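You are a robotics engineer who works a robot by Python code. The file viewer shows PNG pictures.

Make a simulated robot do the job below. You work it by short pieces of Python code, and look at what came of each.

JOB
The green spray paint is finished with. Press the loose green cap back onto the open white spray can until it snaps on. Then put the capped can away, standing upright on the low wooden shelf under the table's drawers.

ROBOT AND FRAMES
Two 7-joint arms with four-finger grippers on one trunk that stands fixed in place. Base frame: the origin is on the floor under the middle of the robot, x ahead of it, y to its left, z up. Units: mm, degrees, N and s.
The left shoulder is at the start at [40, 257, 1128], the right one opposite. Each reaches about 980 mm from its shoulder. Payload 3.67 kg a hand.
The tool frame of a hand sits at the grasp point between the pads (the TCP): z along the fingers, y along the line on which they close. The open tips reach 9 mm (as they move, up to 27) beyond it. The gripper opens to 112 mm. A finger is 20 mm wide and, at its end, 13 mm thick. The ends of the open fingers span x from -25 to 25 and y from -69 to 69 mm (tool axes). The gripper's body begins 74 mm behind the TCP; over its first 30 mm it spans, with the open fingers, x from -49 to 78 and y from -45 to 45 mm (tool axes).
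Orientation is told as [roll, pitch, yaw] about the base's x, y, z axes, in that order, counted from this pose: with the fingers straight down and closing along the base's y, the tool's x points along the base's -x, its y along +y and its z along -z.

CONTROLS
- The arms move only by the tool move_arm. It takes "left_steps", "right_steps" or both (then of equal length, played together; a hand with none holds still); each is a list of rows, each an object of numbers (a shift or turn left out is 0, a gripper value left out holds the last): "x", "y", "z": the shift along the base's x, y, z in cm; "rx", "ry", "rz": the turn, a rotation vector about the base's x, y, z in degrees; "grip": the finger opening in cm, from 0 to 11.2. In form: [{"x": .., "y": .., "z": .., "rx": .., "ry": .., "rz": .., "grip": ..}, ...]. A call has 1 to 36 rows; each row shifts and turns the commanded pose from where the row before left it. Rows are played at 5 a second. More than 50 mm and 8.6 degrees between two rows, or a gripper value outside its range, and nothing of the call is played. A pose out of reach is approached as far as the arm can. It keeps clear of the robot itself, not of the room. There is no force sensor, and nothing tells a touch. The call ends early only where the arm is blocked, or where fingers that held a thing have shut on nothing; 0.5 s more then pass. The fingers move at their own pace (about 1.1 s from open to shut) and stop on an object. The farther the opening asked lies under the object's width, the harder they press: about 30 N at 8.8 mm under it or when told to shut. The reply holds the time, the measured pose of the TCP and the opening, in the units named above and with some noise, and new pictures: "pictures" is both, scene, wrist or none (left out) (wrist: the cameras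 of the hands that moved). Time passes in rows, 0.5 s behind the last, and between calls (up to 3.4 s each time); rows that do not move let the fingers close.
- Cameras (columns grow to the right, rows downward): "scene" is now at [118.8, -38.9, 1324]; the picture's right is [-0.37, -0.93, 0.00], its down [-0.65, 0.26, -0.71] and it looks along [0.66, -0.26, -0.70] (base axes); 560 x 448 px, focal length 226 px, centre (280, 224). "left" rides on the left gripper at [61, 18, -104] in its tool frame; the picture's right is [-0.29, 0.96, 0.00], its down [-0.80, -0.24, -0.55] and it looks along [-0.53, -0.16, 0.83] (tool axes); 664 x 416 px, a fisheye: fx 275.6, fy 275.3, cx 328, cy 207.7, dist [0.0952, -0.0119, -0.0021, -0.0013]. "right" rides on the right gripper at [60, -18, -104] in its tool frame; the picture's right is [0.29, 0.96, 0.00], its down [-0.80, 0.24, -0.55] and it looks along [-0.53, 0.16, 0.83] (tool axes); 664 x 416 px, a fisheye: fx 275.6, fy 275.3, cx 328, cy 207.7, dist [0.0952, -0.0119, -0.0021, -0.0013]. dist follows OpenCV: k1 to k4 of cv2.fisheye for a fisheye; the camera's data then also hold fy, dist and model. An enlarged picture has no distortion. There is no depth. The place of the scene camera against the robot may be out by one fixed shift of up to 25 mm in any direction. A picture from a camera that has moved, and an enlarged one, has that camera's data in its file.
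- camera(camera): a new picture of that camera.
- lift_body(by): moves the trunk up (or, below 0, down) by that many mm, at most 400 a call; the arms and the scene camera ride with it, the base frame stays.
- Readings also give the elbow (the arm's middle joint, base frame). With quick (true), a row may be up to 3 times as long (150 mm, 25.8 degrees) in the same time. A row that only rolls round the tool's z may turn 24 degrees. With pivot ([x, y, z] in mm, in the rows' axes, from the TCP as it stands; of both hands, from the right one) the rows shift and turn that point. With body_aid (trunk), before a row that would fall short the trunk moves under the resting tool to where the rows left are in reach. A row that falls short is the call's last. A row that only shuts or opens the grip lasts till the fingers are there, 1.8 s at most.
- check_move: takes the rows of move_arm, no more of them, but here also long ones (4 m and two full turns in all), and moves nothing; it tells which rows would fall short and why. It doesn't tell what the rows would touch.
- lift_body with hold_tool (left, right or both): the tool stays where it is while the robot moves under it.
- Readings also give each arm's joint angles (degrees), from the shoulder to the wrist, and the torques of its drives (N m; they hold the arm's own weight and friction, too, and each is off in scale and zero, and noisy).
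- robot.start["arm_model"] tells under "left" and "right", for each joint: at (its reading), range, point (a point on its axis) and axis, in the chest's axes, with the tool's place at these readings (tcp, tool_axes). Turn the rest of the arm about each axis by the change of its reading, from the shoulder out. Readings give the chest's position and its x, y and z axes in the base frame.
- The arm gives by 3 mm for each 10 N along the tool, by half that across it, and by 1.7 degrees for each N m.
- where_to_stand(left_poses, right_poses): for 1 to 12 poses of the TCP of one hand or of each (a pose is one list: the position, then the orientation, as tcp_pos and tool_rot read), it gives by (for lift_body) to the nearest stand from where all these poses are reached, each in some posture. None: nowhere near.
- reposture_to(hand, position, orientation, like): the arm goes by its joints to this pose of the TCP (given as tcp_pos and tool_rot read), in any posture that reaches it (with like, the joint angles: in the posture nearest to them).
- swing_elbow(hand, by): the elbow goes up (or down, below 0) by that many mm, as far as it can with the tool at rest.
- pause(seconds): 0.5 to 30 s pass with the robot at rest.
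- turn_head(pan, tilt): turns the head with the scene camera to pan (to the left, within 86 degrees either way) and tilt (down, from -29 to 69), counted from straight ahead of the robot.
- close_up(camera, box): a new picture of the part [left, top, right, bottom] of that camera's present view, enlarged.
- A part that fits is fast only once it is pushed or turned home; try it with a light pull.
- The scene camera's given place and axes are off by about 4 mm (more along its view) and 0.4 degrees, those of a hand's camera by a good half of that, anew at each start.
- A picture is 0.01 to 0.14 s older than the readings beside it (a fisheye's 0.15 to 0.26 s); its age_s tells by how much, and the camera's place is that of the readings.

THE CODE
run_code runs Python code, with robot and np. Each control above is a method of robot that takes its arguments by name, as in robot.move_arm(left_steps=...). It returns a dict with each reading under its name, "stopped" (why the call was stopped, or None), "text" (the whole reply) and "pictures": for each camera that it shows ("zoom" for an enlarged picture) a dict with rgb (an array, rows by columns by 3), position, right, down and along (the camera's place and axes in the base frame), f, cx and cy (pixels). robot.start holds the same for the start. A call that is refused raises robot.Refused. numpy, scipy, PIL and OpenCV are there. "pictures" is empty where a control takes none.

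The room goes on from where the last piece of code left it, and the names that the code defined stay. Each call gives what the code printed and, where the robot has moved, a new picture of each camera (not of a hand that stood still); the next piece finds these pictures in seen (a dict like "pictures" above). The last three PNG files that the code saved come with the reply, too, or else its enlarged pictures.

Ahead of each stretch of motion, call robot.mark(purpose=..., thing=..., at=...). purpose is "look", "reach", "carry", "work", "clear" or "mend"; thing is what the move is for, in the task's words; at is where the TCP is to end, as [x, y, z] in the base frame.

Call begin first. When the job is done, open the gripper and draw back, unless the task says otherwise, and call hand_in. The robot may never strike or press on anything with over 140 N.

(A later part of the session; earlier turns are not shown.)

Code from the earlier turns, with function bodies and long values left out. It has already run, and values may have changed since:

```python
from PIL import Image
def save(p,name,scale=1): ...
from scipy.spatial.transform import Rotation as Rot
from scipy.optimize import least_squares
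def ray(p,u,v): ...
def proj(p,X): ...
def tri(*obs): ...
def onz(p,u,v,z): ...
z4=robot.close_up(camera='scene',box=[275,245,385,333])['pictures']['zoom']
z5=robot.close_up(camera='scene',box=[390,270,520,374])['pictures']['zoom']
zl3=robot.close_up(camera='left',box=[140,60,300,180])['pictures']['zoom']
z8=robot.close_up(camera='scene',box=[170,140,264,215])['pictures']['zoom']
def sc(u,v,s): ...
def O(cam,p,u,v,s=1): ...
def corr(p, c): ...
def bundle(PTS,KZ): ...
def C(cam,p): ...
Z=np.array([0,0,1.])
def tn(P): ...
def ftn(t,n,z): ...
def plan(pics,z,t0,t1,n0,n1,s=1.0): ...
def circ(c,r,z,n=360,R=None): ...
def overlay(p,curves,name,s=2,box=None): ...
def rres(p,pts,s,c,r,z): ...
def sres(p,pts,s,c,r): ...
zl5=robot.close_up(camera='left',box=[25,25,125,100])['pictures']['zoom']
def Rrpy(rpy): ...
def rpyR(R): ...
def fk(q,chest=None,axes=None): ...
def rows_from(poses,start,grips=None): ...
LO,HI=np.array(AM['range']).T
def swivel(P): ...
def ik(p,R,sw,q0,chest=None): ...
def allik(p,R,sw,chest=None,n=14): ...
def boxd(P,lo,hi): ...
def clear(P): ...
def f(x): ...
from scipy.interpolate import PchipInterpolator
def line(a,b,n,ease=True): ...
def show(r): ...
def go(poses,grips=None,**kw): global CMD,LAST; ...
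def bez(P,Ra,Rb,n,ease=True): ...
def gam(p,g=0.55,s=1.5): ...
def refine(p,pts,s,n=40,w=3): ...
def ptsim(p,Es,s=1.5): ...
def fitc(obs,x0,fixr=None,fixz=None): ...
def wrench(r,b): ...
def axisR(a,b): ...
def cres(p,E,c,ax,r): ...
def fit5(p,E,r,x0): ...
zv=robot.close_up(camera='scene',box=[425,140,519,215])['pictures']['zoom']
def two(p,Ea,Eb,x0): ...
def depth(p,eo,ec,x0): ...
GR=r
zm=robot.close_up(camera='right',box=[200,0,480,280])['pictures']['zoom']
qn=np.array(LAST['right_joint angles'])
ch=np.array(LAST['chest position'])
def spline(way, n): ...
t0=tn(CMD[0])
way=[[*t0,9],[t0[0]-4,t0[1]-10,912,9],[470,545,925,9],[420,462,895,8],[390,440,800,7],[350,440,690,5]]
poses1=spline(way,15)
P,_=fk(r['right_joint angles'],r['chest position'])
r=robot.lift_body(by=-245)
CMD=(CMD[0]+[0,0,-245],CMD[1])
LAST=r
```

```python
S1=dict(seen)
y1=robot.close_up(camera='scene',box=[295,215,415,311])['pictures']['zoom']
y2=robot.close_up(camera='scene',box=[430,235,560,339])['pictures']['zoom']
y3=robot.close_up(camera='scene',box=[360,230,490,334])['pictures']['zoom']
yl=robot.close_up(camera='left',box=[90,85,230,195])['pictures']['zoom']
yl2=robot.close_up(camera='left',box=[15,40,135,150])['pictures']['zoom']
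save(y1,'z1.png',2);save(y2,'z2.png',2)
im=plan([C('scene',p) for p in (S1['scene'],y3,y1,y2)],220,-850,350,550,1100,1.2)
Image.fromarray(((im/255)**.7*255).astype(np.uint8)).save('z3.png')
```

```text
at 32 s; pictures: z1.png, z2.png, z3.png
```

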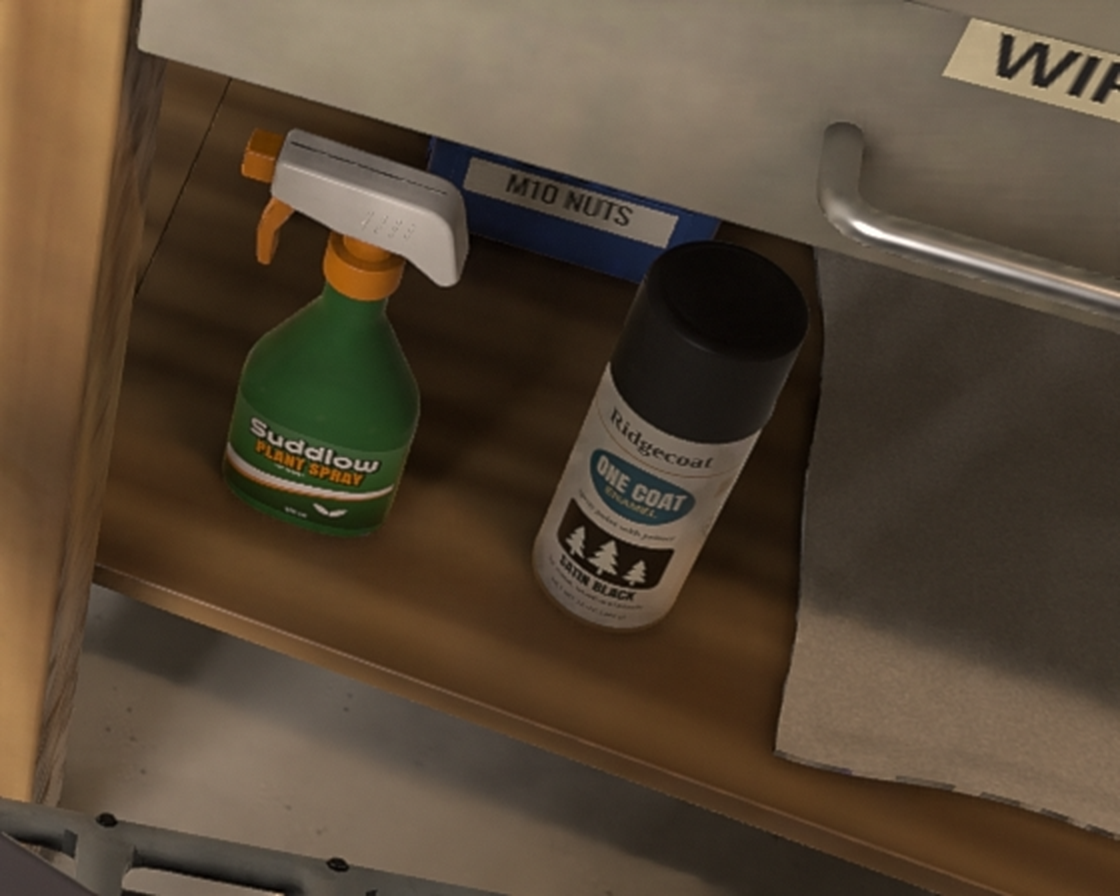

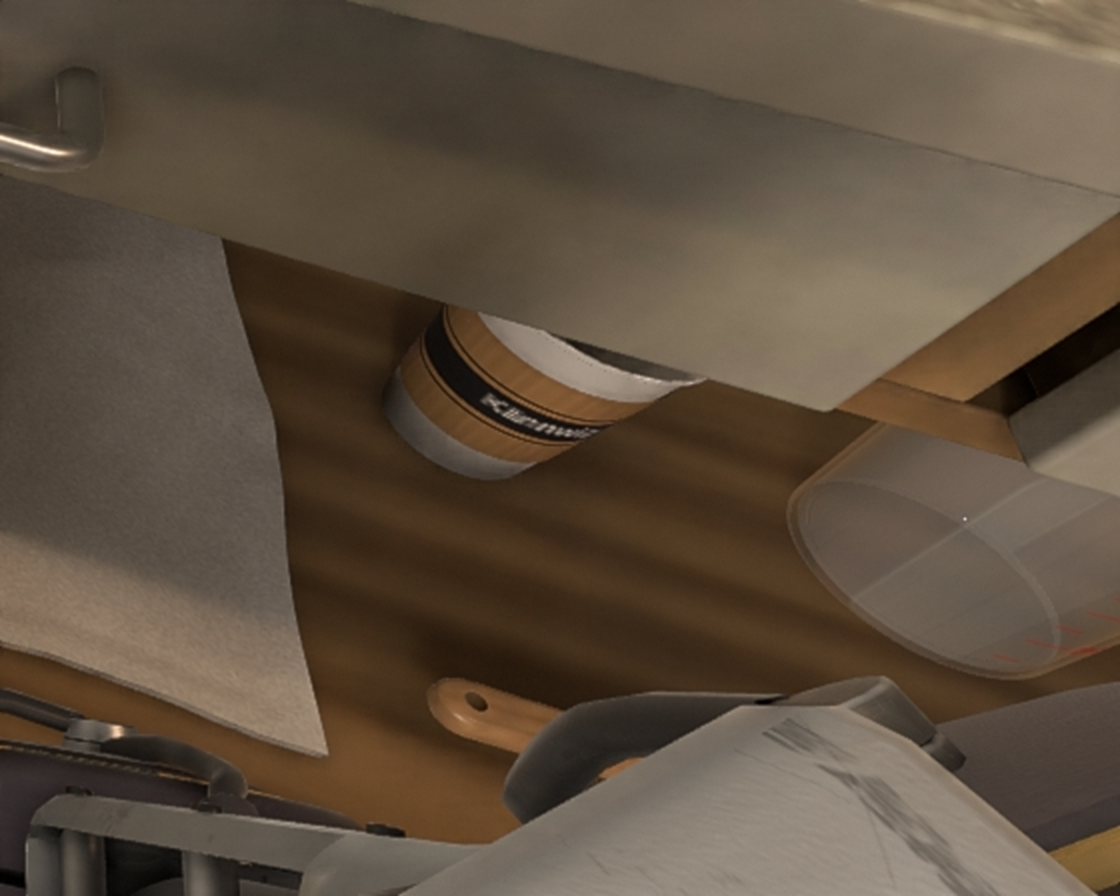

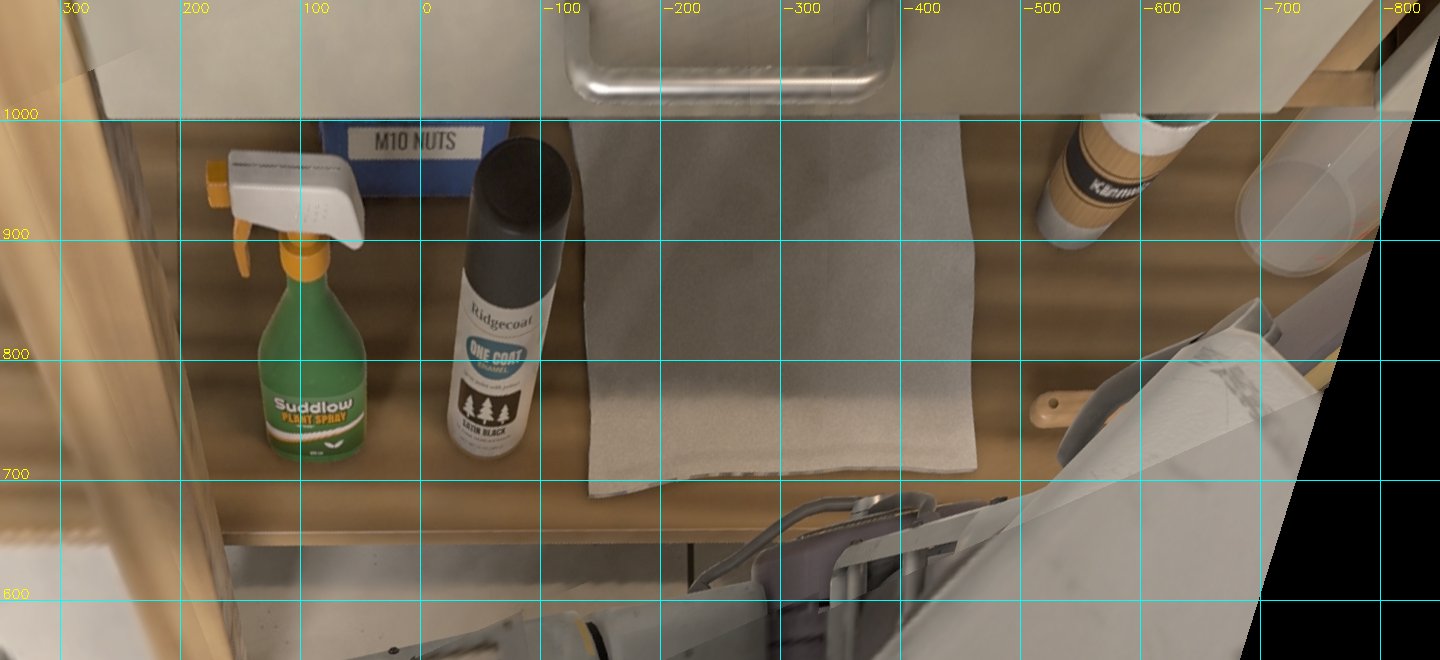

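```python
print('clothL',[ (tn(a),b) for a,b in [tri((C('scene',z4),*sc(892,769,2)),(C('left',zl3),*sc(218,339,1.5)),(C('scene',y1),*sc(775,751,2)))]])
print('clothR',[ (tn(a),b) for a,b in [tri((C('scene',z5),*sc(400,646,2)),(C('left',zl5),*sc(631,878,1.5)),(C('scene',y2),*sc(328,756,2)))]])
print('hole',[ (tn(a),b) for a,b in [tri((C('scene',z5),*sc(517,604,2)),(C('scene',y2),*sc(477,702,2)))]])
Eo=np.array([sc(u,v,2) for u,v in [(532,560),(545,597),(580,623),(620,632),(655,622),(668,608)]])
Ec=np.array([sc(u,v,2) for u,v in [(609,365),(622,400),(660,430),(710,443),(745,438),(765,425)]])
print('black can base',fitc([(C('scene',y1),Eo),(C('scene',z4),np.array([sc(u,v,2) for u,v in [(678,580),(692,615),(725,640),(760,644),(795,627)]])),(C('left',zl3),np.array([sc(u,v,1.5) for u,v in [(300,440),(330,443),(358,465),(372,497),(364,525)]]))],[490,-570,33,220]))
print('cup',[tn(np.r_[x[:2],x[3]]) for x in [fitc([(C('scene',y2),np.array([sc(u,v,2) for u,v in [(385,405),(400,438),(440,468),(485,480),(520,470)]]))],[260,-1030,28,220],fixz=220)[0]]])
qn=np.array(LAST['right_joint angles']);ch=np.array(LAST['chest position'])
t0=tn(CMD[0])
way=[[*t0,5],[110,495,412,-17],[-180,580,382,-48],[-410,675,366,-69],[-514,812,362,-72]]
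poses2=spline(way,27)
def track(poses,q,ch):
    for p,R in poses:
        def res(x):
            P,Rr=fk(x,ch);return np.r_[P[7]-p,Rot.from_matrix(Rr@R.T).as_rotvec(degrees=True)*3,(x-q)*0.2]
        q=least_squares(res,np.clip(q,LO+.1,HI-.1),bounds=(LO,HI)).x;P,_=fk(q,ch)
        print(tn(p).round(),q.round(),'elbow',P[3].round(),'wrist',P[5].round(),clear(P))
track(poses2,qn,ch)
print(robot.check_move(right_steps=rows_from(poses2+[(poses2[-1][0]+[0,0,-48],poses2[-1][1])],CMD))['text'])
save(yl2,'z1.png',1.5)
yc=robot.close_up(camera='scene',box=[190,232,284,307])['pictures']['zoom'];save(yc,'z2.png',2)
```

```text
clothL [(array([-138.8,  683.2,  224.9]), [0.2, 0.8, 1.0])]
clothR [(array([-459.8,  705.4,  227.2]), [0.6, 1.0, 0.6])]
hole [(array([-498.8,  731.6,  263. ]), [0.6, 0.6])]
black can base (array([ 486.8, -572.2,   32.4,  220.4]), np.float64(0.9296825070671653))
cup [array([-542.2,  919.3,  220. ])]
[337. 443. 443.] [ 10.  31. -55. 108. -36. -55.  75.] elbow [ 114. -414.  577.] wrist [349. -92. 533.] [182, 182, 173]
[312. 448. 439.] [  8.  33. -54. 110. -38. -56.  77.] elbow [  99. -427.  580.] wrist [ 334. -106.  529.] [184, 184, 155]
[274. 456. 434.] [  4.  37. -53. 113. -40. -58.  80.] elbow [  78. -445.  588.] wrist [ 313. -127.  524.] [188, 188, 133]
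[237. 464. 428.] [ -0.  40. -51. 116. -43. -60.  84.] elbow [  59. -463.  598.] wrist [ 293. -147.  519.] [195, 191, 118]
[199. 473. 423.] [ -4.  44. -50. 118. -45. -62.  89.] elbow [  41. -479.  611.] wrist [ 274. -168.  513.] [201, 193, 109]
[161. 482. 418.] [ -8.  47. -48. 119. -46. -64.  93.] elbow [  26. -495.  625.] wrist [ 255. -188.  508.] [200, 194, 100]
[124. 492. 414.] [-11.  50. -47. 121. -47. -67.  97.] elbow [  13. -511.  641.] wrist [ 238. -209.  504.] [195, 194, 99]
[ 86. 501. 409.] [-15.  54. -45. 121. -48. -69. 102.] elbow [   3. -525.  658.] wrist [ 222. -229.  499.] [185, 185, 112]
[ 49. 511. 405.] [-19.  57. -43. 122. -48. -71. 107.] elbow [  -6. -537.  676.] wrist [ 208. -250.  495.] [175, 175, 135]
[ 11. 521. 401.] [-22.  60. -41. 122. -48. -74. 112.] elbow [ -11. -548.  694.] wrist [ 194. -270.  491.] [166, 166, 163]
[-26. 532. 397.] [-25.  63. -40. 122. -47. -76. 117.] elbow [ -14. -559.  712.] wrist [ 182. -291.  487.] [157, 157, 196]
[-64. 543. 393.] [-29.  66. -38. 121. -45. -78. 122.] elbow [ -15. -568.  730.] wrist [ 171. -313.  483.] [149, 149, 223]
[-101.  554.  389.] [-32.  69. -36. 121. -42. -80. 127.] elbow [ -13. -577.  748.] wrist [ 162. -336.  479.] [141, 141, 222]
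[-138.  566.  386.] [-35.  72. -35. 120. -40. -82. 133.] elbow [  -9. -584.  766.] wrist [ 153. -360.  476.] [133, 133, 221]
[-175.  578.  382.] [-37.  76. -34. 118. -37. -82. 138.] elbow [  -2. -591.  783.] wrist [ 145. -385.  472.] [123, 123, 219]
[-212.  591.  379.] [-40.  79. -33. 116. -33. -83. 144.] elbow [   6. -596.  800.] wrist [ 137. -411.  469.] [115, 115, 216]
[-249.  603.  377.] [-42.  82. -33. 114. -29. -83. 149.] elbow [  15. -600.  814.] wrist [ 130. -438.  466.] [110, 107, 213]
[-286.  615.  374.] [-43.  84. -33. 112. -26. -82. 154.] elbow [  24. -603.  827.] wrist [ 124. -465.  464.] [106, 100, 210]
[-322.  629.  371.] [-44.  87. -33. 109. -22. -80. 159.] elbow [  32. -605.  837.] wrist [ 119. -494.  461.] [105, 92, 206]
[-358.  645.  369.] [-45.  88. -34. 105. -19. -77. 163.] elbow [  38. -606.  844.] wrist [ 114. -526.  459.] [105, 85, 200]
[-392.  663.  367.] [-46.  90. -34. 101. -17. -74. 166.] elbow [  43. -606.  849.] wrist [ 111. -560.  457.] [105, 76, 193]
[-424.  686.  365.] [-46.  90. -35.  96. -16. -69. 168.] elbow [  44. -606.  851.] wrist [ 109. -596.  455.] [106, 68, 183]
[-451.  714.  364.] [-46.  89. -34.  90. -15. -64. 169.] elbow [  42. -606.  848.] wrist [ 112. -634.  454.] [105, 61, 175]
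[-475.  745.  363.] [-44.  87. -33.  84. -16. -58. 168.] elbow [  35. -605.  839.] wrist [ 119. -672.  453.] [105, 55, 171]
[-496.  778.  362.] [-41.  84. -32.  76. -17. -51. 165.] elbow [  25. -603.  825.] wrist [ 129. -709.  453.] [105, 41, 172]
[-508.  800.  362.] [-38.  81. -31.  70. -18. -47. 163.] elbow [  19. -600.  811.] wrist [ 137. -734.  452.] [106, 35, 172]
[-514.  812.  362.] [-36.  80. -31.  67. -19. -44. 161.] elbow [  16. -598.  803.] wrist [ 141. -747.  452.] [107, 32, 172]
every row is in reach
at 32 s; pictures: scene, z1.png, z2.png
```

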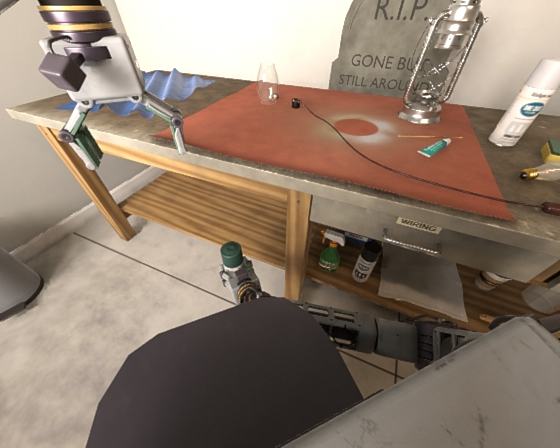

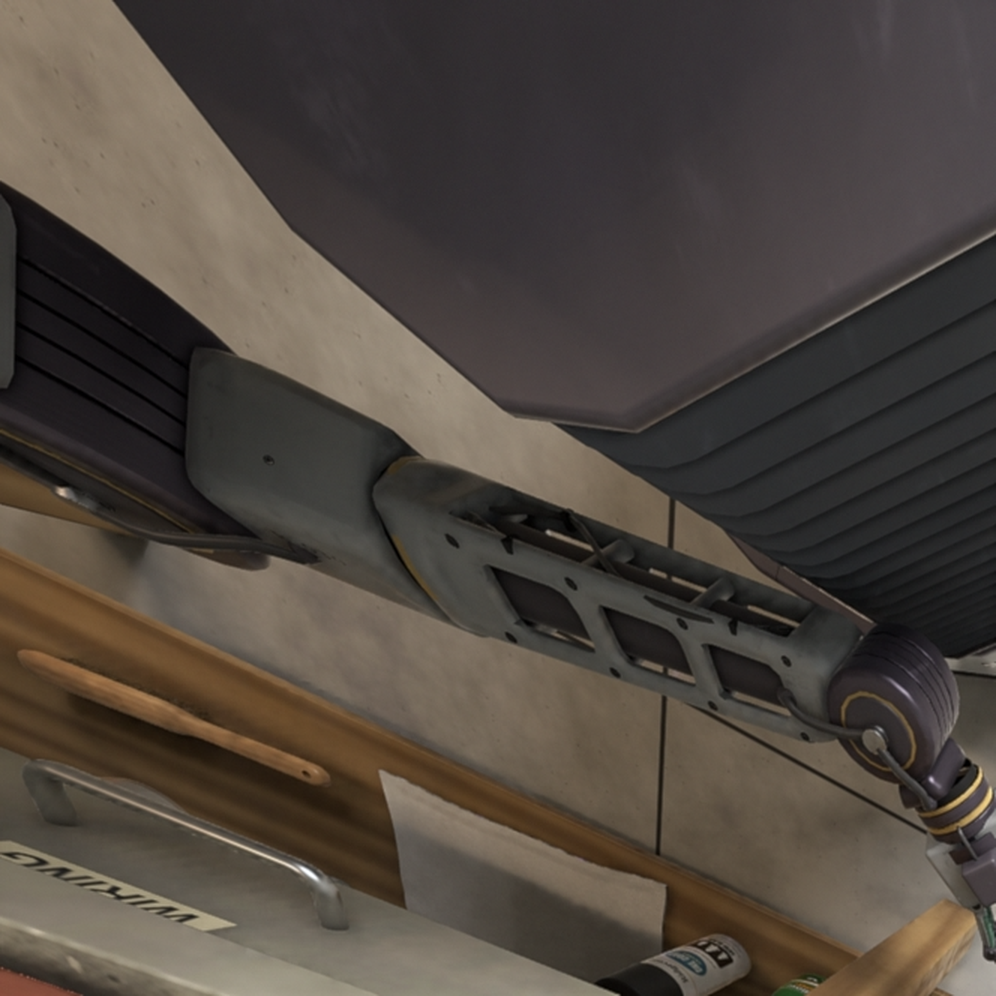

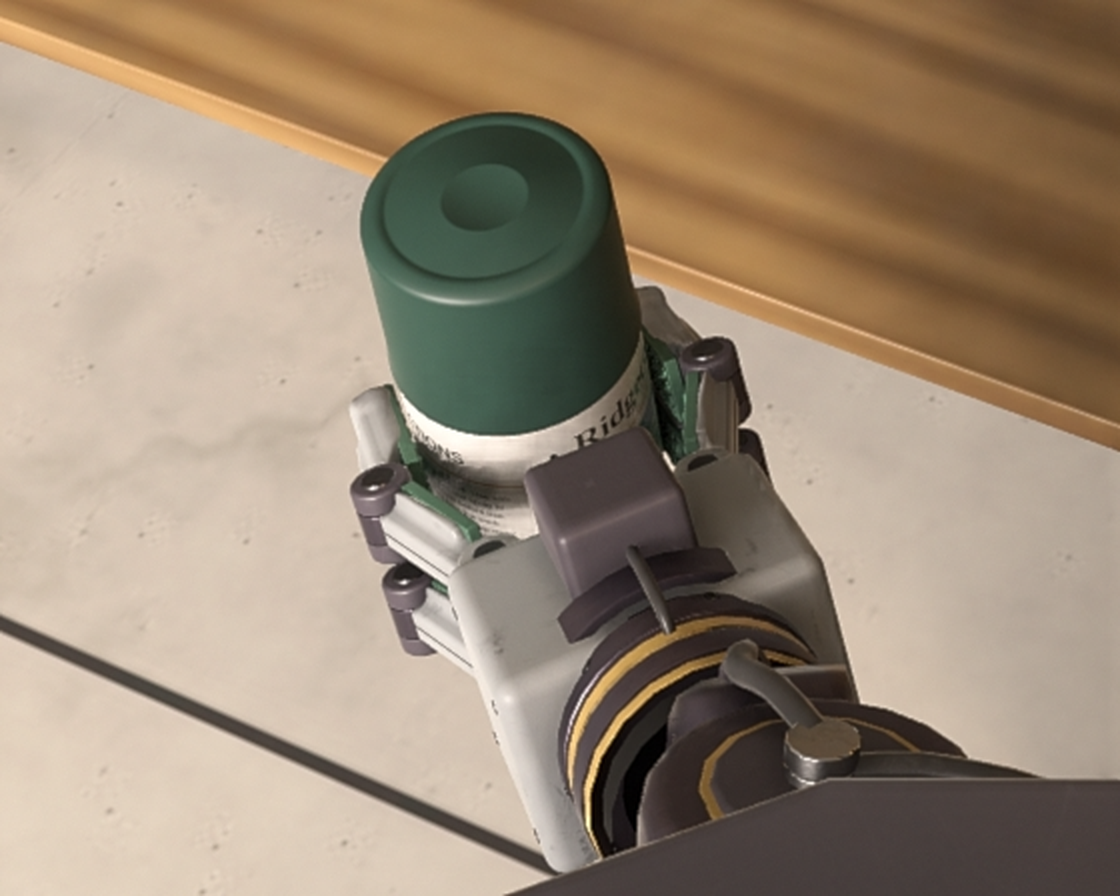

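```python
X,e=tri((C('scene',z5),*sc(517,604,2)),(C('scene',y2),*sc(477,702,2)),(C('left',yl2),*sc(308,773,1.5)));print('hole',tn(X),e)
print('end',tn(onz(C('scene',y2),*sc(426,697,2),X[2]-6)),'back',tn(onz(C('scene',y2),*sc(500,688,2),X[2]-3)),'far end',tn(onz(C('left',yl2),*sc(18,655,1.5),X[2]-6)))
def track2(poses,q,ch,w,qr=None,k=0,verbose=False):
    for p,R in poses:
        qa=q if qr is None else q+k*(qr-q)
        def res(x):
            P,Rr=fk(x,ch);return np.r_[P[7]-p,Rot.from_matrix(Rr@R.T).as_rotvec(degrees=True)*3,(x-qa)*0.2*w]
        q=least_squares(res,np.clip(q,LO+.1,HI-.1),bounds=(LO,HI)).x;P,_=fk(q,ch)
        if verbose: print(tn(p).round(),q.round(),'elbow',P[3].round(),tn(P[3]).round(),clear(P))
    return q
print('model',track2(poses1,np.array(GR['right_joint angles']),np.array(GR['chest position']),np.ones(7)),'actual',qn)
for k in (0.02,0.05,.1):
    print('model mid',k,track2(poses1,np.array(GR['right_joint angles']),np.array(GR['chest position']),np.ones(7),(LO+HI)/2,k))
```

```text
hole [-498.7  730.5  262.2] [1.7, 1.2, 2.6]
end [-484.3  730.   256.2] back [-511.9  745.1  259.2] far end [-750.2  743.4  256.2]
model [ 10.9  29.8 -55.1 107.2 -35.2 -54.   73.2] actual [ 11.6  29.8 -55.5 107.5 -34.7 -54.3  73.1]
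model mid 0.02 [  5.7  26.2 -48.9 107.2 -36.5 -50.9  67.8]
model mid 0.05 [  0.3  21.3 -42.4 107.2 -37.5 -47.2  61.3]
model mid 0.1 [ -4.9  15.3 -35.9 107.2 -37.9 -43.   53.5]
at 32 s; pictures: none, as the robot has not moved
```

```python
def summ(poses,q,ch):
    mn=999;qs=[]
    for pr in poses:
        q=track2([pr],q,ch,np.ones(7));P,_=fk(q,ch);mn=min(mn,*clear(P)[:2]);qs.append(q)
    qs=np.array(qs)
    return mn,q.round(),P[3].round(),'margin',np.minimum(qs-LO,HI-qs).min().round()
ways={
 'a':[[*t0,5],[110,495,412,-17],[-180,590,382,-48],[-400,710,362,-72],[-514,812,355,-78]],
 'late':[[*t0,5],[110,495,412,-5],[-180,590,382,-30],[-400,710,362,-55],[-514,812,355,-70]],
 'early':[[*t0,5],[110,495,412,-35],[-180,590,382,-70],[-400,710,362,-85],[-514,812,355,-85]],
 'out':[[*t0,5],[150,500,415,-12],[20,590,395,-30],[-180,690,375,-52],[-400,780,360,-72],[-514,812,355,-78]],
}
for sw in (37,20,5):
    q,c=ik(CMD[0],CMD[1],sw,qn,ch);print('sw',sw,q.round(),fk(q,ch)[0][3])
    for k,w in ways.items(): print('   ',k,summ(spline(w,22),q,ch))
```

```text
sw 37 [ 11.  29. -54. 107. -35. -54.  73.] [ 117.4 -404.9  573.2]
    a (37, array([-34.,  76., -26.,  66., -13., -46., 152.]), array([   8., -592.,  784.]), 'margin', np.float64(12.0))
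    late (34, array([-28.,  80., -41.,  66., -22., -44., 165.]), array([  23., -597.,  799.]), 'margin', np.float64(0.0))
    early (71, array([-37.,  59.,   3.,  65., -16., -47., 127.]), array([ -42., -559.,  723.]), 'margin', np.float64(16.0))
    out (42, array([-37.,  74., -19.,  66., -15., -46., 149.]), array([  -3., -589.,  778.]), 'margin', np.float64(23.0))
sw 20 [ -1.  20. -40. 107. -37. -46.  59.] [  58.8 -353.7  544.8]
    a (106, array([-37.,  46.,  20.,  66., -30., -36., 115.]), array([ -76., -518.,  678.]), 'margin', np.float64(10.0))
    late (107, array([-41.,  48.,  20.,  66., -38., -29., 123.]), array([ -87., -523.,  692.]), 'margin', np.float64(2.0))
    early (111, array([-30.,  42.,  24.,  65., -29., -41., 106.]), array([ -63., -500.,  650.]), 'margin', np.float64(23.0))
    out (113, array([-35.,  43.,  24.,  66., -32., -34., 110.]), array([ -78., -505.,  663.]), 'margin', np.float64(24.0))
sw 5 [ -9.   9. -31. 107. -38. -39.  46.] [  15.3 -295.8  533.4]
    a (132, array([-27.,  33.,  36.,  66., -35., -29.,  93.]), array([ -68., -461.,  618.]), 'margin', np.float64(16.0))
    late (139, array([-27.,  30.,  42.,  66., -34., -17.,  84.]), array([ -74., -449.,  611.]), 'margin', np.float64(13.0))
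    early (129, array([-23.,  32.,  36.,  65., -35., -36.,  92.]), array([ -50., -458.,  609.]), 'margin', np.float64(25.0))
    out (136, array([-25.,  30.,  40.,  66., -35., -27.,  88.]), array([ -61., -449.,  606.]), 'margin', np.float64(25.0))
at 32 s; pictures: none, as the robot has not moved
```

```python
END=ftn(-510,806,324)
robot.mark(purpose='carry',thing='capped spray can to the low wooden shelf under the drawers',at=[float(v) for v in END])
r=robot.swing_elbow(hand='right',by=-35);show(r);LAST=r
qn=np.array(r['right_joint angles']);ch=np.array(r['chest position']);print(swivel(fk(qn,ch)[0]))
way=[[*tn(CMD[0]),5],[150,492,415,-24],[0,560,395,-47],[-200,660,375,-68],[-400,765,358,-77],[-510,806,352,-78]]
poses2=spline(way,26)
track2(poses2,qn,ch,np.ones(7),verbose=True)
print(robot.check_move(right_steps=rows_from(poses2+[(poses2[-1][0]+[0,0,-35],poses2[-1][1])],CMD))['text'])
```

```text
stopped None t 33.7
  right_tcp_pos [558.2, -66.2, 445.7]
  right_tool_rot [0.0, -66.0, 4.8]
  right_opening 65.6
  right_joint angles [-2.0, 18.0, -39.4, 107.2, -38.3, -45.6, 57.6]
  right_joint torques [10.15, -2.52, 2.55, 14.77, -1.97, 0.85, 0.11]
  right_elbow [51.7, -346.9, 540.3]
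  trunk travel left (down, up) [-3.0, 511.0]
  chest position [3.6, 0.3, 882.1]
  cmd [558.1 -67.8 445. ] [ -0. -66.   5.]
17.437543681431897
[337. 442. 443.] [ -4.  19. -38. 108. -39. -46.  59.] elbow [  43. -349.  543.] [-214.  278.  543.] [277, 273, 174]
[312. 447. 439.] [ -7.  19. -37. 110. -43. -47.  62.] elbow [  24. -352.  544.] [-230.  267.  544.] [286, 278, 156]
[274. 456. 433.] [-12.  20. -35. 112. -48. -50.  66.] elbow [  -3. -357.  548.] [-252.  252.  548.] [298, 283, 133]
[236. 465. 427.] [-16.  20. -32. 114. -51. -52.  70.] elbow [ -26. -361.  553.] [-272.  239.  553.] [309, 287, 117]
[199. 476. 422.] [-20.  21. -30. 115. -54. -54.  74.] elbow [ -47. -366.  559.] [-290.  228.  559.] [319, 290, 106]
[162. 488. 417.] [-23.  21. -27. 116. -57. -57.  78.] elbow [ -65. -369.  566.] [-305.  218.  566.] [326, 291, 94]
[125. 501. 411.] [-26.  22. -24. 117. -58. -59.  82.] elbow [ -80. -372.  572.] [-318.  209.  572.] [333, 287, 90]
[ 89. 517. 406.] [-28.  21. -21. 117. -59. -61.  85.] elbow [ -92. -373.  577.] [-327.  201.  577.] [336, 280, 99]
[ 54. 534. 402.] [-30.  21. -18. 117. -59. -63.  87.] elbow [-100. -373.  581.] [-334.  196.  581.] [338, 271, 119]
[ 19. 551. 397.] [-32.  21. -14. 117. -58. -64.  89.] elbow [-108. -375.  586.] [-340.  192.  586.] [339, 259, 147]
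[-16. 568. 393.] [-33.  22. -10. 116. -56. -65.  91.] elbow [-114. -378.  590.] [-347.  189.  590.] [340, 247, 179]
[-52. 585. 389.] [-34.  22.  -6. 115. -55. -65.  93.] elbow [-120. -382.  595.] [-353.  188.  595.] [340, 235, 209]
[-87. 602. 386.] [-35.  22.  -3. 114. -53. -66.  94.] elbow [-123. -386.  598.] [-358.  188.  598.] [340, 224, 205]
[-122.  620.  382.] [-36.  23.   1. 113. -51. -65.  96.] elbow [-126. -390.  602.] [-363.  190.  602.] [340, 211, 200]
[-156.  638.  379.] [-37.  23.   5. 111. -48. -65.  97.] elbow [-127. -396.  605.] [-368.  193.  605.] [339, 200, 194]
[-191.  656.  376.] [-37.  24.   8. 109. -46. -63.  98.] elbow [-128. -403.  610.] [-374.  197.  610.] [338, 190, 188]
[-226.  674.  373.] [-38.  25.  12. 106. -43. -61.  98.] elbow [-128. -411.  614.] [-380.  203.  614.] [336, 182, 182]
[-260.  693.  369.] [-38.  27.  15. 103. -41. -59.  99.] elbow [-126. -420.  618.] [-384.  211.  618.] [332, 174, 176]
[-295.  712.  366.] [-37.  28.  17.  99. -39. -57. 100.] elbow [-122. -429.  622.] [-388.  221.  622.] [327, 167, 173]
[-329.  730.  363.] [-37.  30.  20.  95. -37. -54. 101.] elbow [-117. -440.  626.] [-392.  231.  626.] [320, 159, 172]
[-364.  748.  361.] [-37.  32.  22.  90. -35. -51. 101.] elbow [-111. -450.  630.] [-395.  243.  630.] [311, 152, 174]
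[-400.  765.  358.] [-36.  34.  24.  85. -34. -48. 102.] elbow [-106. -461.  636.] [-399.  254.  636.] [302, 144, 176]
[-436.  780.  356.] [-36.  36.  25.  80. -33. -43. 103.] elbow [-100. -471.  641.] [-402.  266.  641.] [291, 137, 179]
[-473.  793.  354.] [-35.  38.  26.  74. -33. -39. 105.] elbow [ -92. -482.  646.] [-403.  279.  646.] [279, 130, 181]
[-498.  802.  353.] [-34.  39.  27.  69. -33. -36. 106.] elbow [ -85. -488.  649.] [-403.  288.  649.] [269, 125, 182]
[-510.  806.  352.] [-34.  40.  27.  67. -33. -34. 107.] elbow [ -81. -492.  651.] [-403.  293.  651.] [264, 123, 182]
every row is in reach
at 34 s; pictures: scene
```

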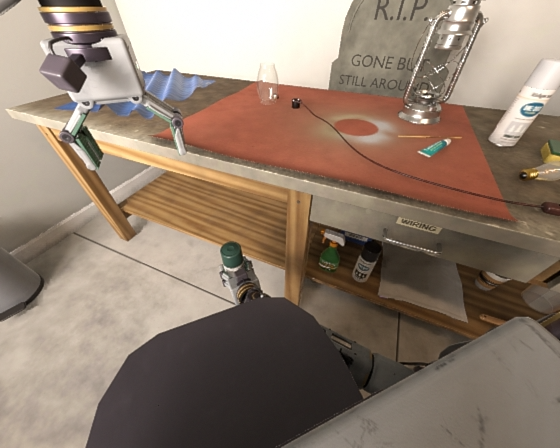

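```python
way=[[*tn(CMD[0]),5],[140,480,415,-24],[-10,555,395,-47],[-200,660,375,-68],[-330,731,363,-75]]
poses2=spline(way,21)
print(summ(poses2,qn,ch))
c=robot.check_move(right_steps=rows_from(poses2,CMD))['text'];print(c)
if c.startswith('every'):
    r=go(poses2)
    qn=np.array(r['right_joint angles']);ch=np.array(r['chest position']);P,_=fk(qn,ch);print(clear(P),tn(np.array(r['right_tcp_pos'])))
    y4=robot.close_up(camera='scene',box=[390,225,540,345])['pictures']['zoom'];save(y4,'z1.png',2)
```

```text
(159, array([-37.,  30.,  19.,  95., -37., -54., 101.]), array([-117., -442.,  628.]), 'margin', np.float64(25.0))
every row is in reach
stopped None t 38.4
  right_tcp_pos [277.2, -751.6, 363.2]
  right_tool_rot [0.6, -65.9, -75.4]
  right_opening 65.6
  right_joint angles [-43.8, 47.7, 8.7, 95.7, -28.5, -63.3, 117.4]
  right_joint torques [1.78, 12.89, 8.39, 5.84, -2.53, -0.88, 0.02]
  right_elbow [-97.5, -519.6, 693.1]
  right joints allow a turn about the tool's z of [110.0, -320.0]
  trunk travel left (down, up) [-3.0, 511.0]
  chest position [2.4, -2.4, 882.6]
  cmd [ 277.9 -752.4  363. ] [ -0. -66. -75.]
[246, 137, 171] [-330.   730.   363.2]
at 38 s; pictures: scene, right, z1.png
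```

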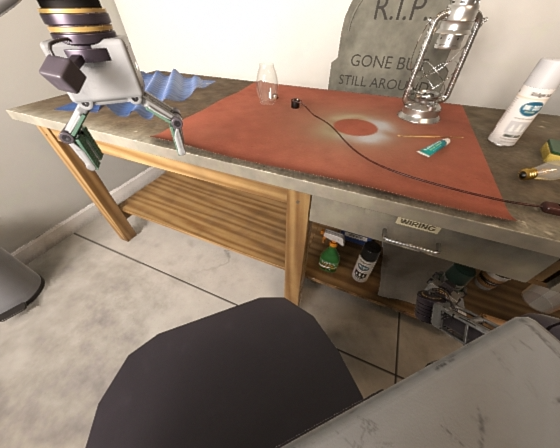

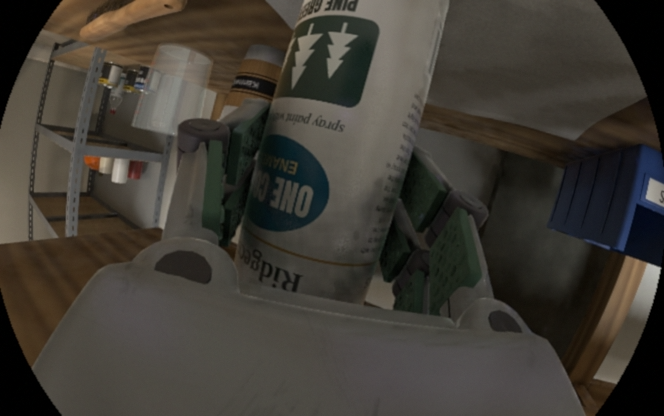

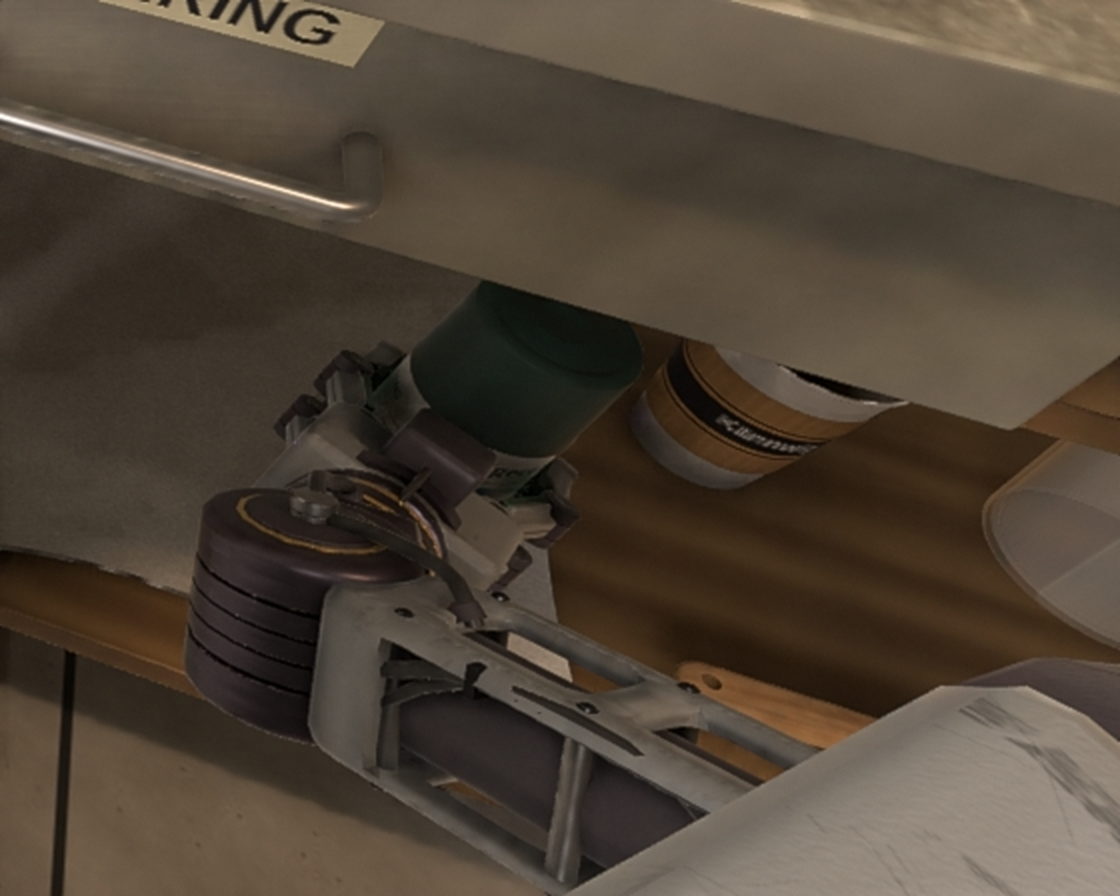

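```python
way=[[*tn(CMD[0]),-75],[-420,772,354,-77],[-490,799,346,-78],[-510,806,336,-78]]
poses3=spline(way,9)
track2(poses3,qn,ch,np.ones(7),verbose=True)
w1=robot.close_up(camera='right',box=[130,0,310,130])['pictures']['zoom']
Image.fromarray(gam(w1,.6)).save('z1.png')
w2=robot.close_up(camera='left',box=[15,40,135,150])['pictures']['zoom']
Image.fromarray(gam(w2,.7)).save('z2.png')
```

```text
[-338.  735.  362.] [-43.  48.   8.  94. -28. -62. 117.] elbow [ -95. -522.  692.] [-434.  305.  692.] [242, 134, 173]
[-355.  743.  361.] [-43.  49.   9.  92. -27. -61. 118.] elbow [ -94. -525.  695.] [-435.  307.  695.] [239, 129, 174]
[-381.  755.  358.] [-43.  49.  10.  88. -27. -57. 119.] elbow [ -93. -528.  698.] [-436.  311.  698.] [235, 123, 176]
[-407.  766.  355.] [-43.  50.  11.  84. -26. -54. 120.] elbow [ -90. -531.  700.] [-436.  315.  700.] [230, 117, 179]
[-433.  777.  353.] [-43.  51.  12.  80. -26. -51. 121.] elbow [ -86. -534.  702.] [-436.  320.  702.] [226, 112, 182]
[-459.  788.  350.] [-42.  51.  12.  76. -26. -48. 122.] elbow [ -81. -536.  703.] [-434.  325.  703.] [220, 107, 184]
[-486.  797.  347.] [-40.  52.  12.  71. -27. -44. 123.] elbow [ -75. -538.  702.] [-431.  331.  702.] [215, 103, 187]
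[-502.  803.  341.] [-38.  52.  11.  67. -29. -41. 125.] elbow [ -68. -538.  697.] [-426.  335.  697.] [211, 104, 194]
[-510.  806.  336.] [-37.  52.  10.  64. -30. -39. 125.] elbow [ -64. -537.  694.] [-422.  338.  694.] [210, 105, 198]
at 38 s; pictures: z1.png, z2.png
```

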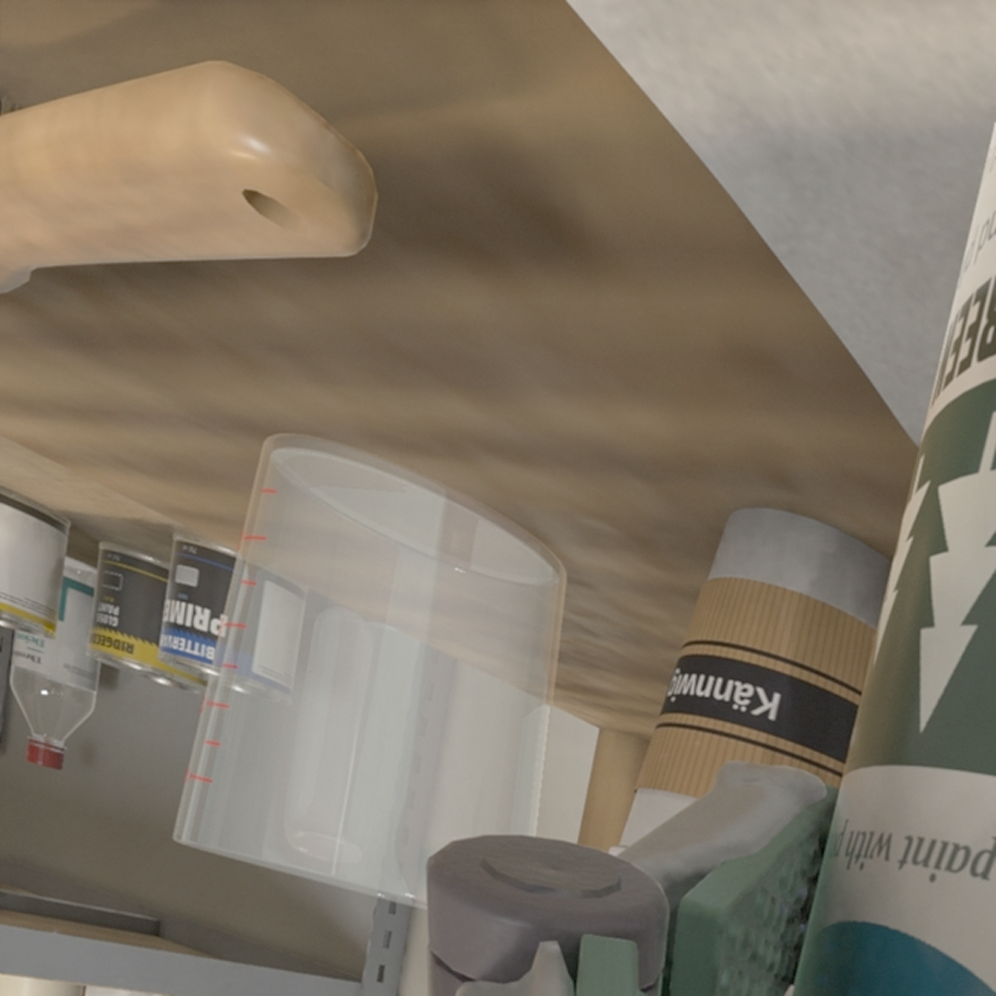

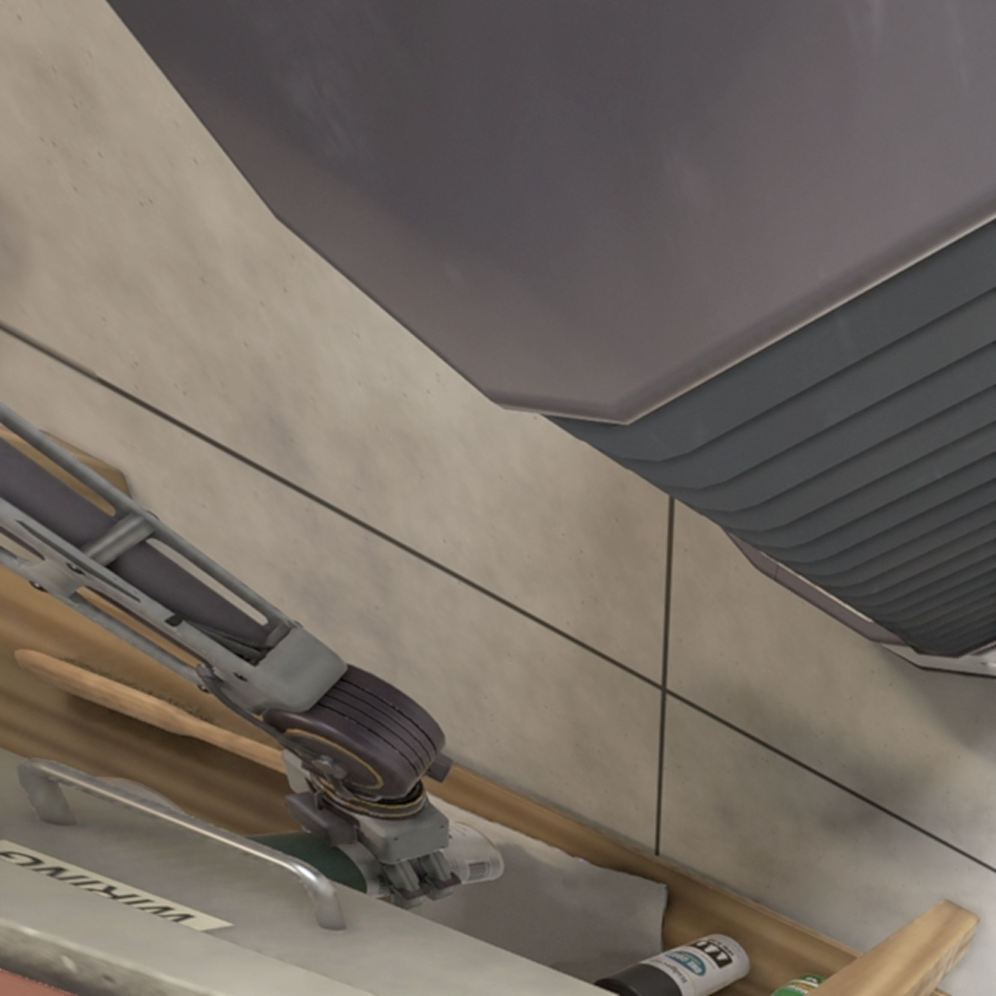

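```python
X,e=tri((C('scene',z5),*sc(517,604,2)),(C('scene',y2),*sc(477,702,2)),(C('left',yl2),*sc(308,773,1.5)),(C('right',w1),*sc(268,208,1.5)));print('hole',tn(X),e)
x,e=fitc([(C('scene',y2),np.array([sc(u,v,2) for u,v in [(385,405),(400,438),(440,468),(485,480),(520,470)]])),(C('right',w1),np.array([sc(u,v,1.5) for u,v in [(730,515),(750,508),(790,512),(840,530),(885,556)]]))],[260,-1030,28,220]);print('cup',tn(np.r_[x[:2],x[3]]),x[2],e)
x,e=fitc([(C('scene',y2),np.array([sc(u,v,2) for u,v in [(787,512),(805,565),(860,622),(940,665),(1020,680)]])),(C('right',w1),np.array([sc(u,v,1.5) for u,v in [(266,440),(290,433),(350,447),(440,485),(520,527),(564,565)]]))],[130,-1165,50,220]);print('jug',tn(np.r_[x[:2],x[3]]),x[2],e)
print('cloth edge',[tn(onz(C('right',w1),*sc(u,v,1.5),226)).round() for u,v in [(566,0),(720,185),(915,440)]])
Eo=np.array([sc(u,v,1.5) for u,v in [(207,820),(250,850),(330,880),(420,905),(510,921),(575,927)]])
x,e=fit5(C('right',zm),Eo,33,[812,-85,905,0,0]);print('orange at grasp',x,e)
x,e=fitc([(C('right',zm),Eo)],[812,-85,33,905],fixr=33);print(x,e,'cam',zm['position'])
print('base rim at grasp',fitc([(C('right',zm),np.array([sc(u,v,1.5) for u,v in [(872,5),(868,40),(860,70)]]))],[812,-85,33,780],fixr=33,fixz=778))
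# height of the orange line over the base, from the silver can on the bare table and from the lifted green can
def hh(p,eo,eb,x0):
    Eo=np.array([sc(u,v,2) for u,v in eo]);Eb=np.array([sc(u,v,2) for u,v in eb])
    s=least_squares(lambda x:cres(p,Eo,np.r_[x[:2],x0[2]],Z,33)+cres(p,Eb,np.r_[x[:2],x0[2]-x[2]],Z,32.5),[x0[0],x0[1],125]);return s.x,np.std(s.fun)
print(hh(C('scene',zv),[(478,430),(520,467),(580,497),(640,511),(700,513),(730,508)],[(256,750),(280,795),(340,835),(410,853),(465,848)],[472,-902,903]))
print(hh(C('scene',z8),[(411,414),(450,427),(500,431),(550,423),(600,403),(628,383)],[(495,735),(530,760),(575,768),(630,760),(675,735),(694,705)],[836,-84,906]))
```

```text
hole [-500.2  731.9  259.9] [1.8, 1.4, 2.6, 0.6]
cup [-542.3  921.4  219.4] 29.75148410380308 0.5730163496393601
jug [-728.1  918.2  219.7] 49.749458558014965 0.8436973787729455
cloth edge [array([-456.,  741.,  226.]), array([-454.,  773.,  226.]), array([-456.,  842.,  226.])]
orange at grasp [800.7 -86.5 902.4  -0.9  -5.1] 0.09981745699903805
[794.9 -91.3  33.  897.4] 0.36802907955175024 cam [ 691.7 -123.   870.4]
base rim at grasp (array([817.1, -83.9,  33. , 778. ]), np.float64(0.043743292798492095))
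(array([ 472.1, -902.6,  124.1]), np.float64(0.4727330960540345))
(array([834.1, -82.9, 123.7]), np.float64(0.7374578990294265))
at 38 s; pictures: none, as the robot has not moved
```

```python
way=[[*tn(CMD[0]),-75],[-420,772,354,-77],[-490,799,345,-78],[-511,807,334,-78]]
poses3=spline(way,9)
Re=poses3[-1][1]
poses3+=[(ftn(-511,807,z),Re) for z in (328,324,321,319)]
robot.mark(purpose='carry',thing='capped spray can onto the low wooden shelf under the drawers',at=[float(v) for v in poses3[-1][0]])
PRE=LAST
r=go(poses3)
qn=np.array(r['right_joint angles']);ch=np.array(r['chest position']);P,_=fk(qn,ch);print(clear(P),tn(np.array(r['right_tcp_pos'])))
y4=robot.close_up(camera='scene',box=[430,235,560,339])['pictures']['zoom'];Image.fromarray(gam(y4,.7,2)).save('z1.png')
w3=robot.close_up(camera='right',box=[200,0,480,280])['pictures']['zoom'];Image.fromarray(gam(w3,.7)).save('z2.png')
w2=robot.close_up(camera='left',box=[10,65,90,135])['pictures']['zoom'];Image.fromarray(gam(w2,.7)).save('z3.png')
```

```text
stopped None t 41.4
  right_tcp_pos [202.3, -931.7, 320.1]
  right_tool_rot [-0.1, -66.0, -77.8]
  right_opening 65.6
  right_joint angles [-34.2, 50.4, 8.5, 61.2, -33.0, -38.1, 127.2]
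  right_joint torques [0.34, 16.41, 5.66, 1.63, -0.93, -0.41, 0.09]
  right_elbow [-59.9, -528.1, 680.4]
  right joints allow a turn about the tool's z of [300.0, -330.0]
  trunk travel left (down, up) [-3.0, 511.0]
  chest position [2.2, -2.4, 882.3]
  cmd [ 202.3 -933.5  319. ] [  0. -66. -78.]
[213, 116, 212] [-509.7  805.7  320.1]
at 41 s; pictures: scene, right, z1.png, z2.png, z3.png
```

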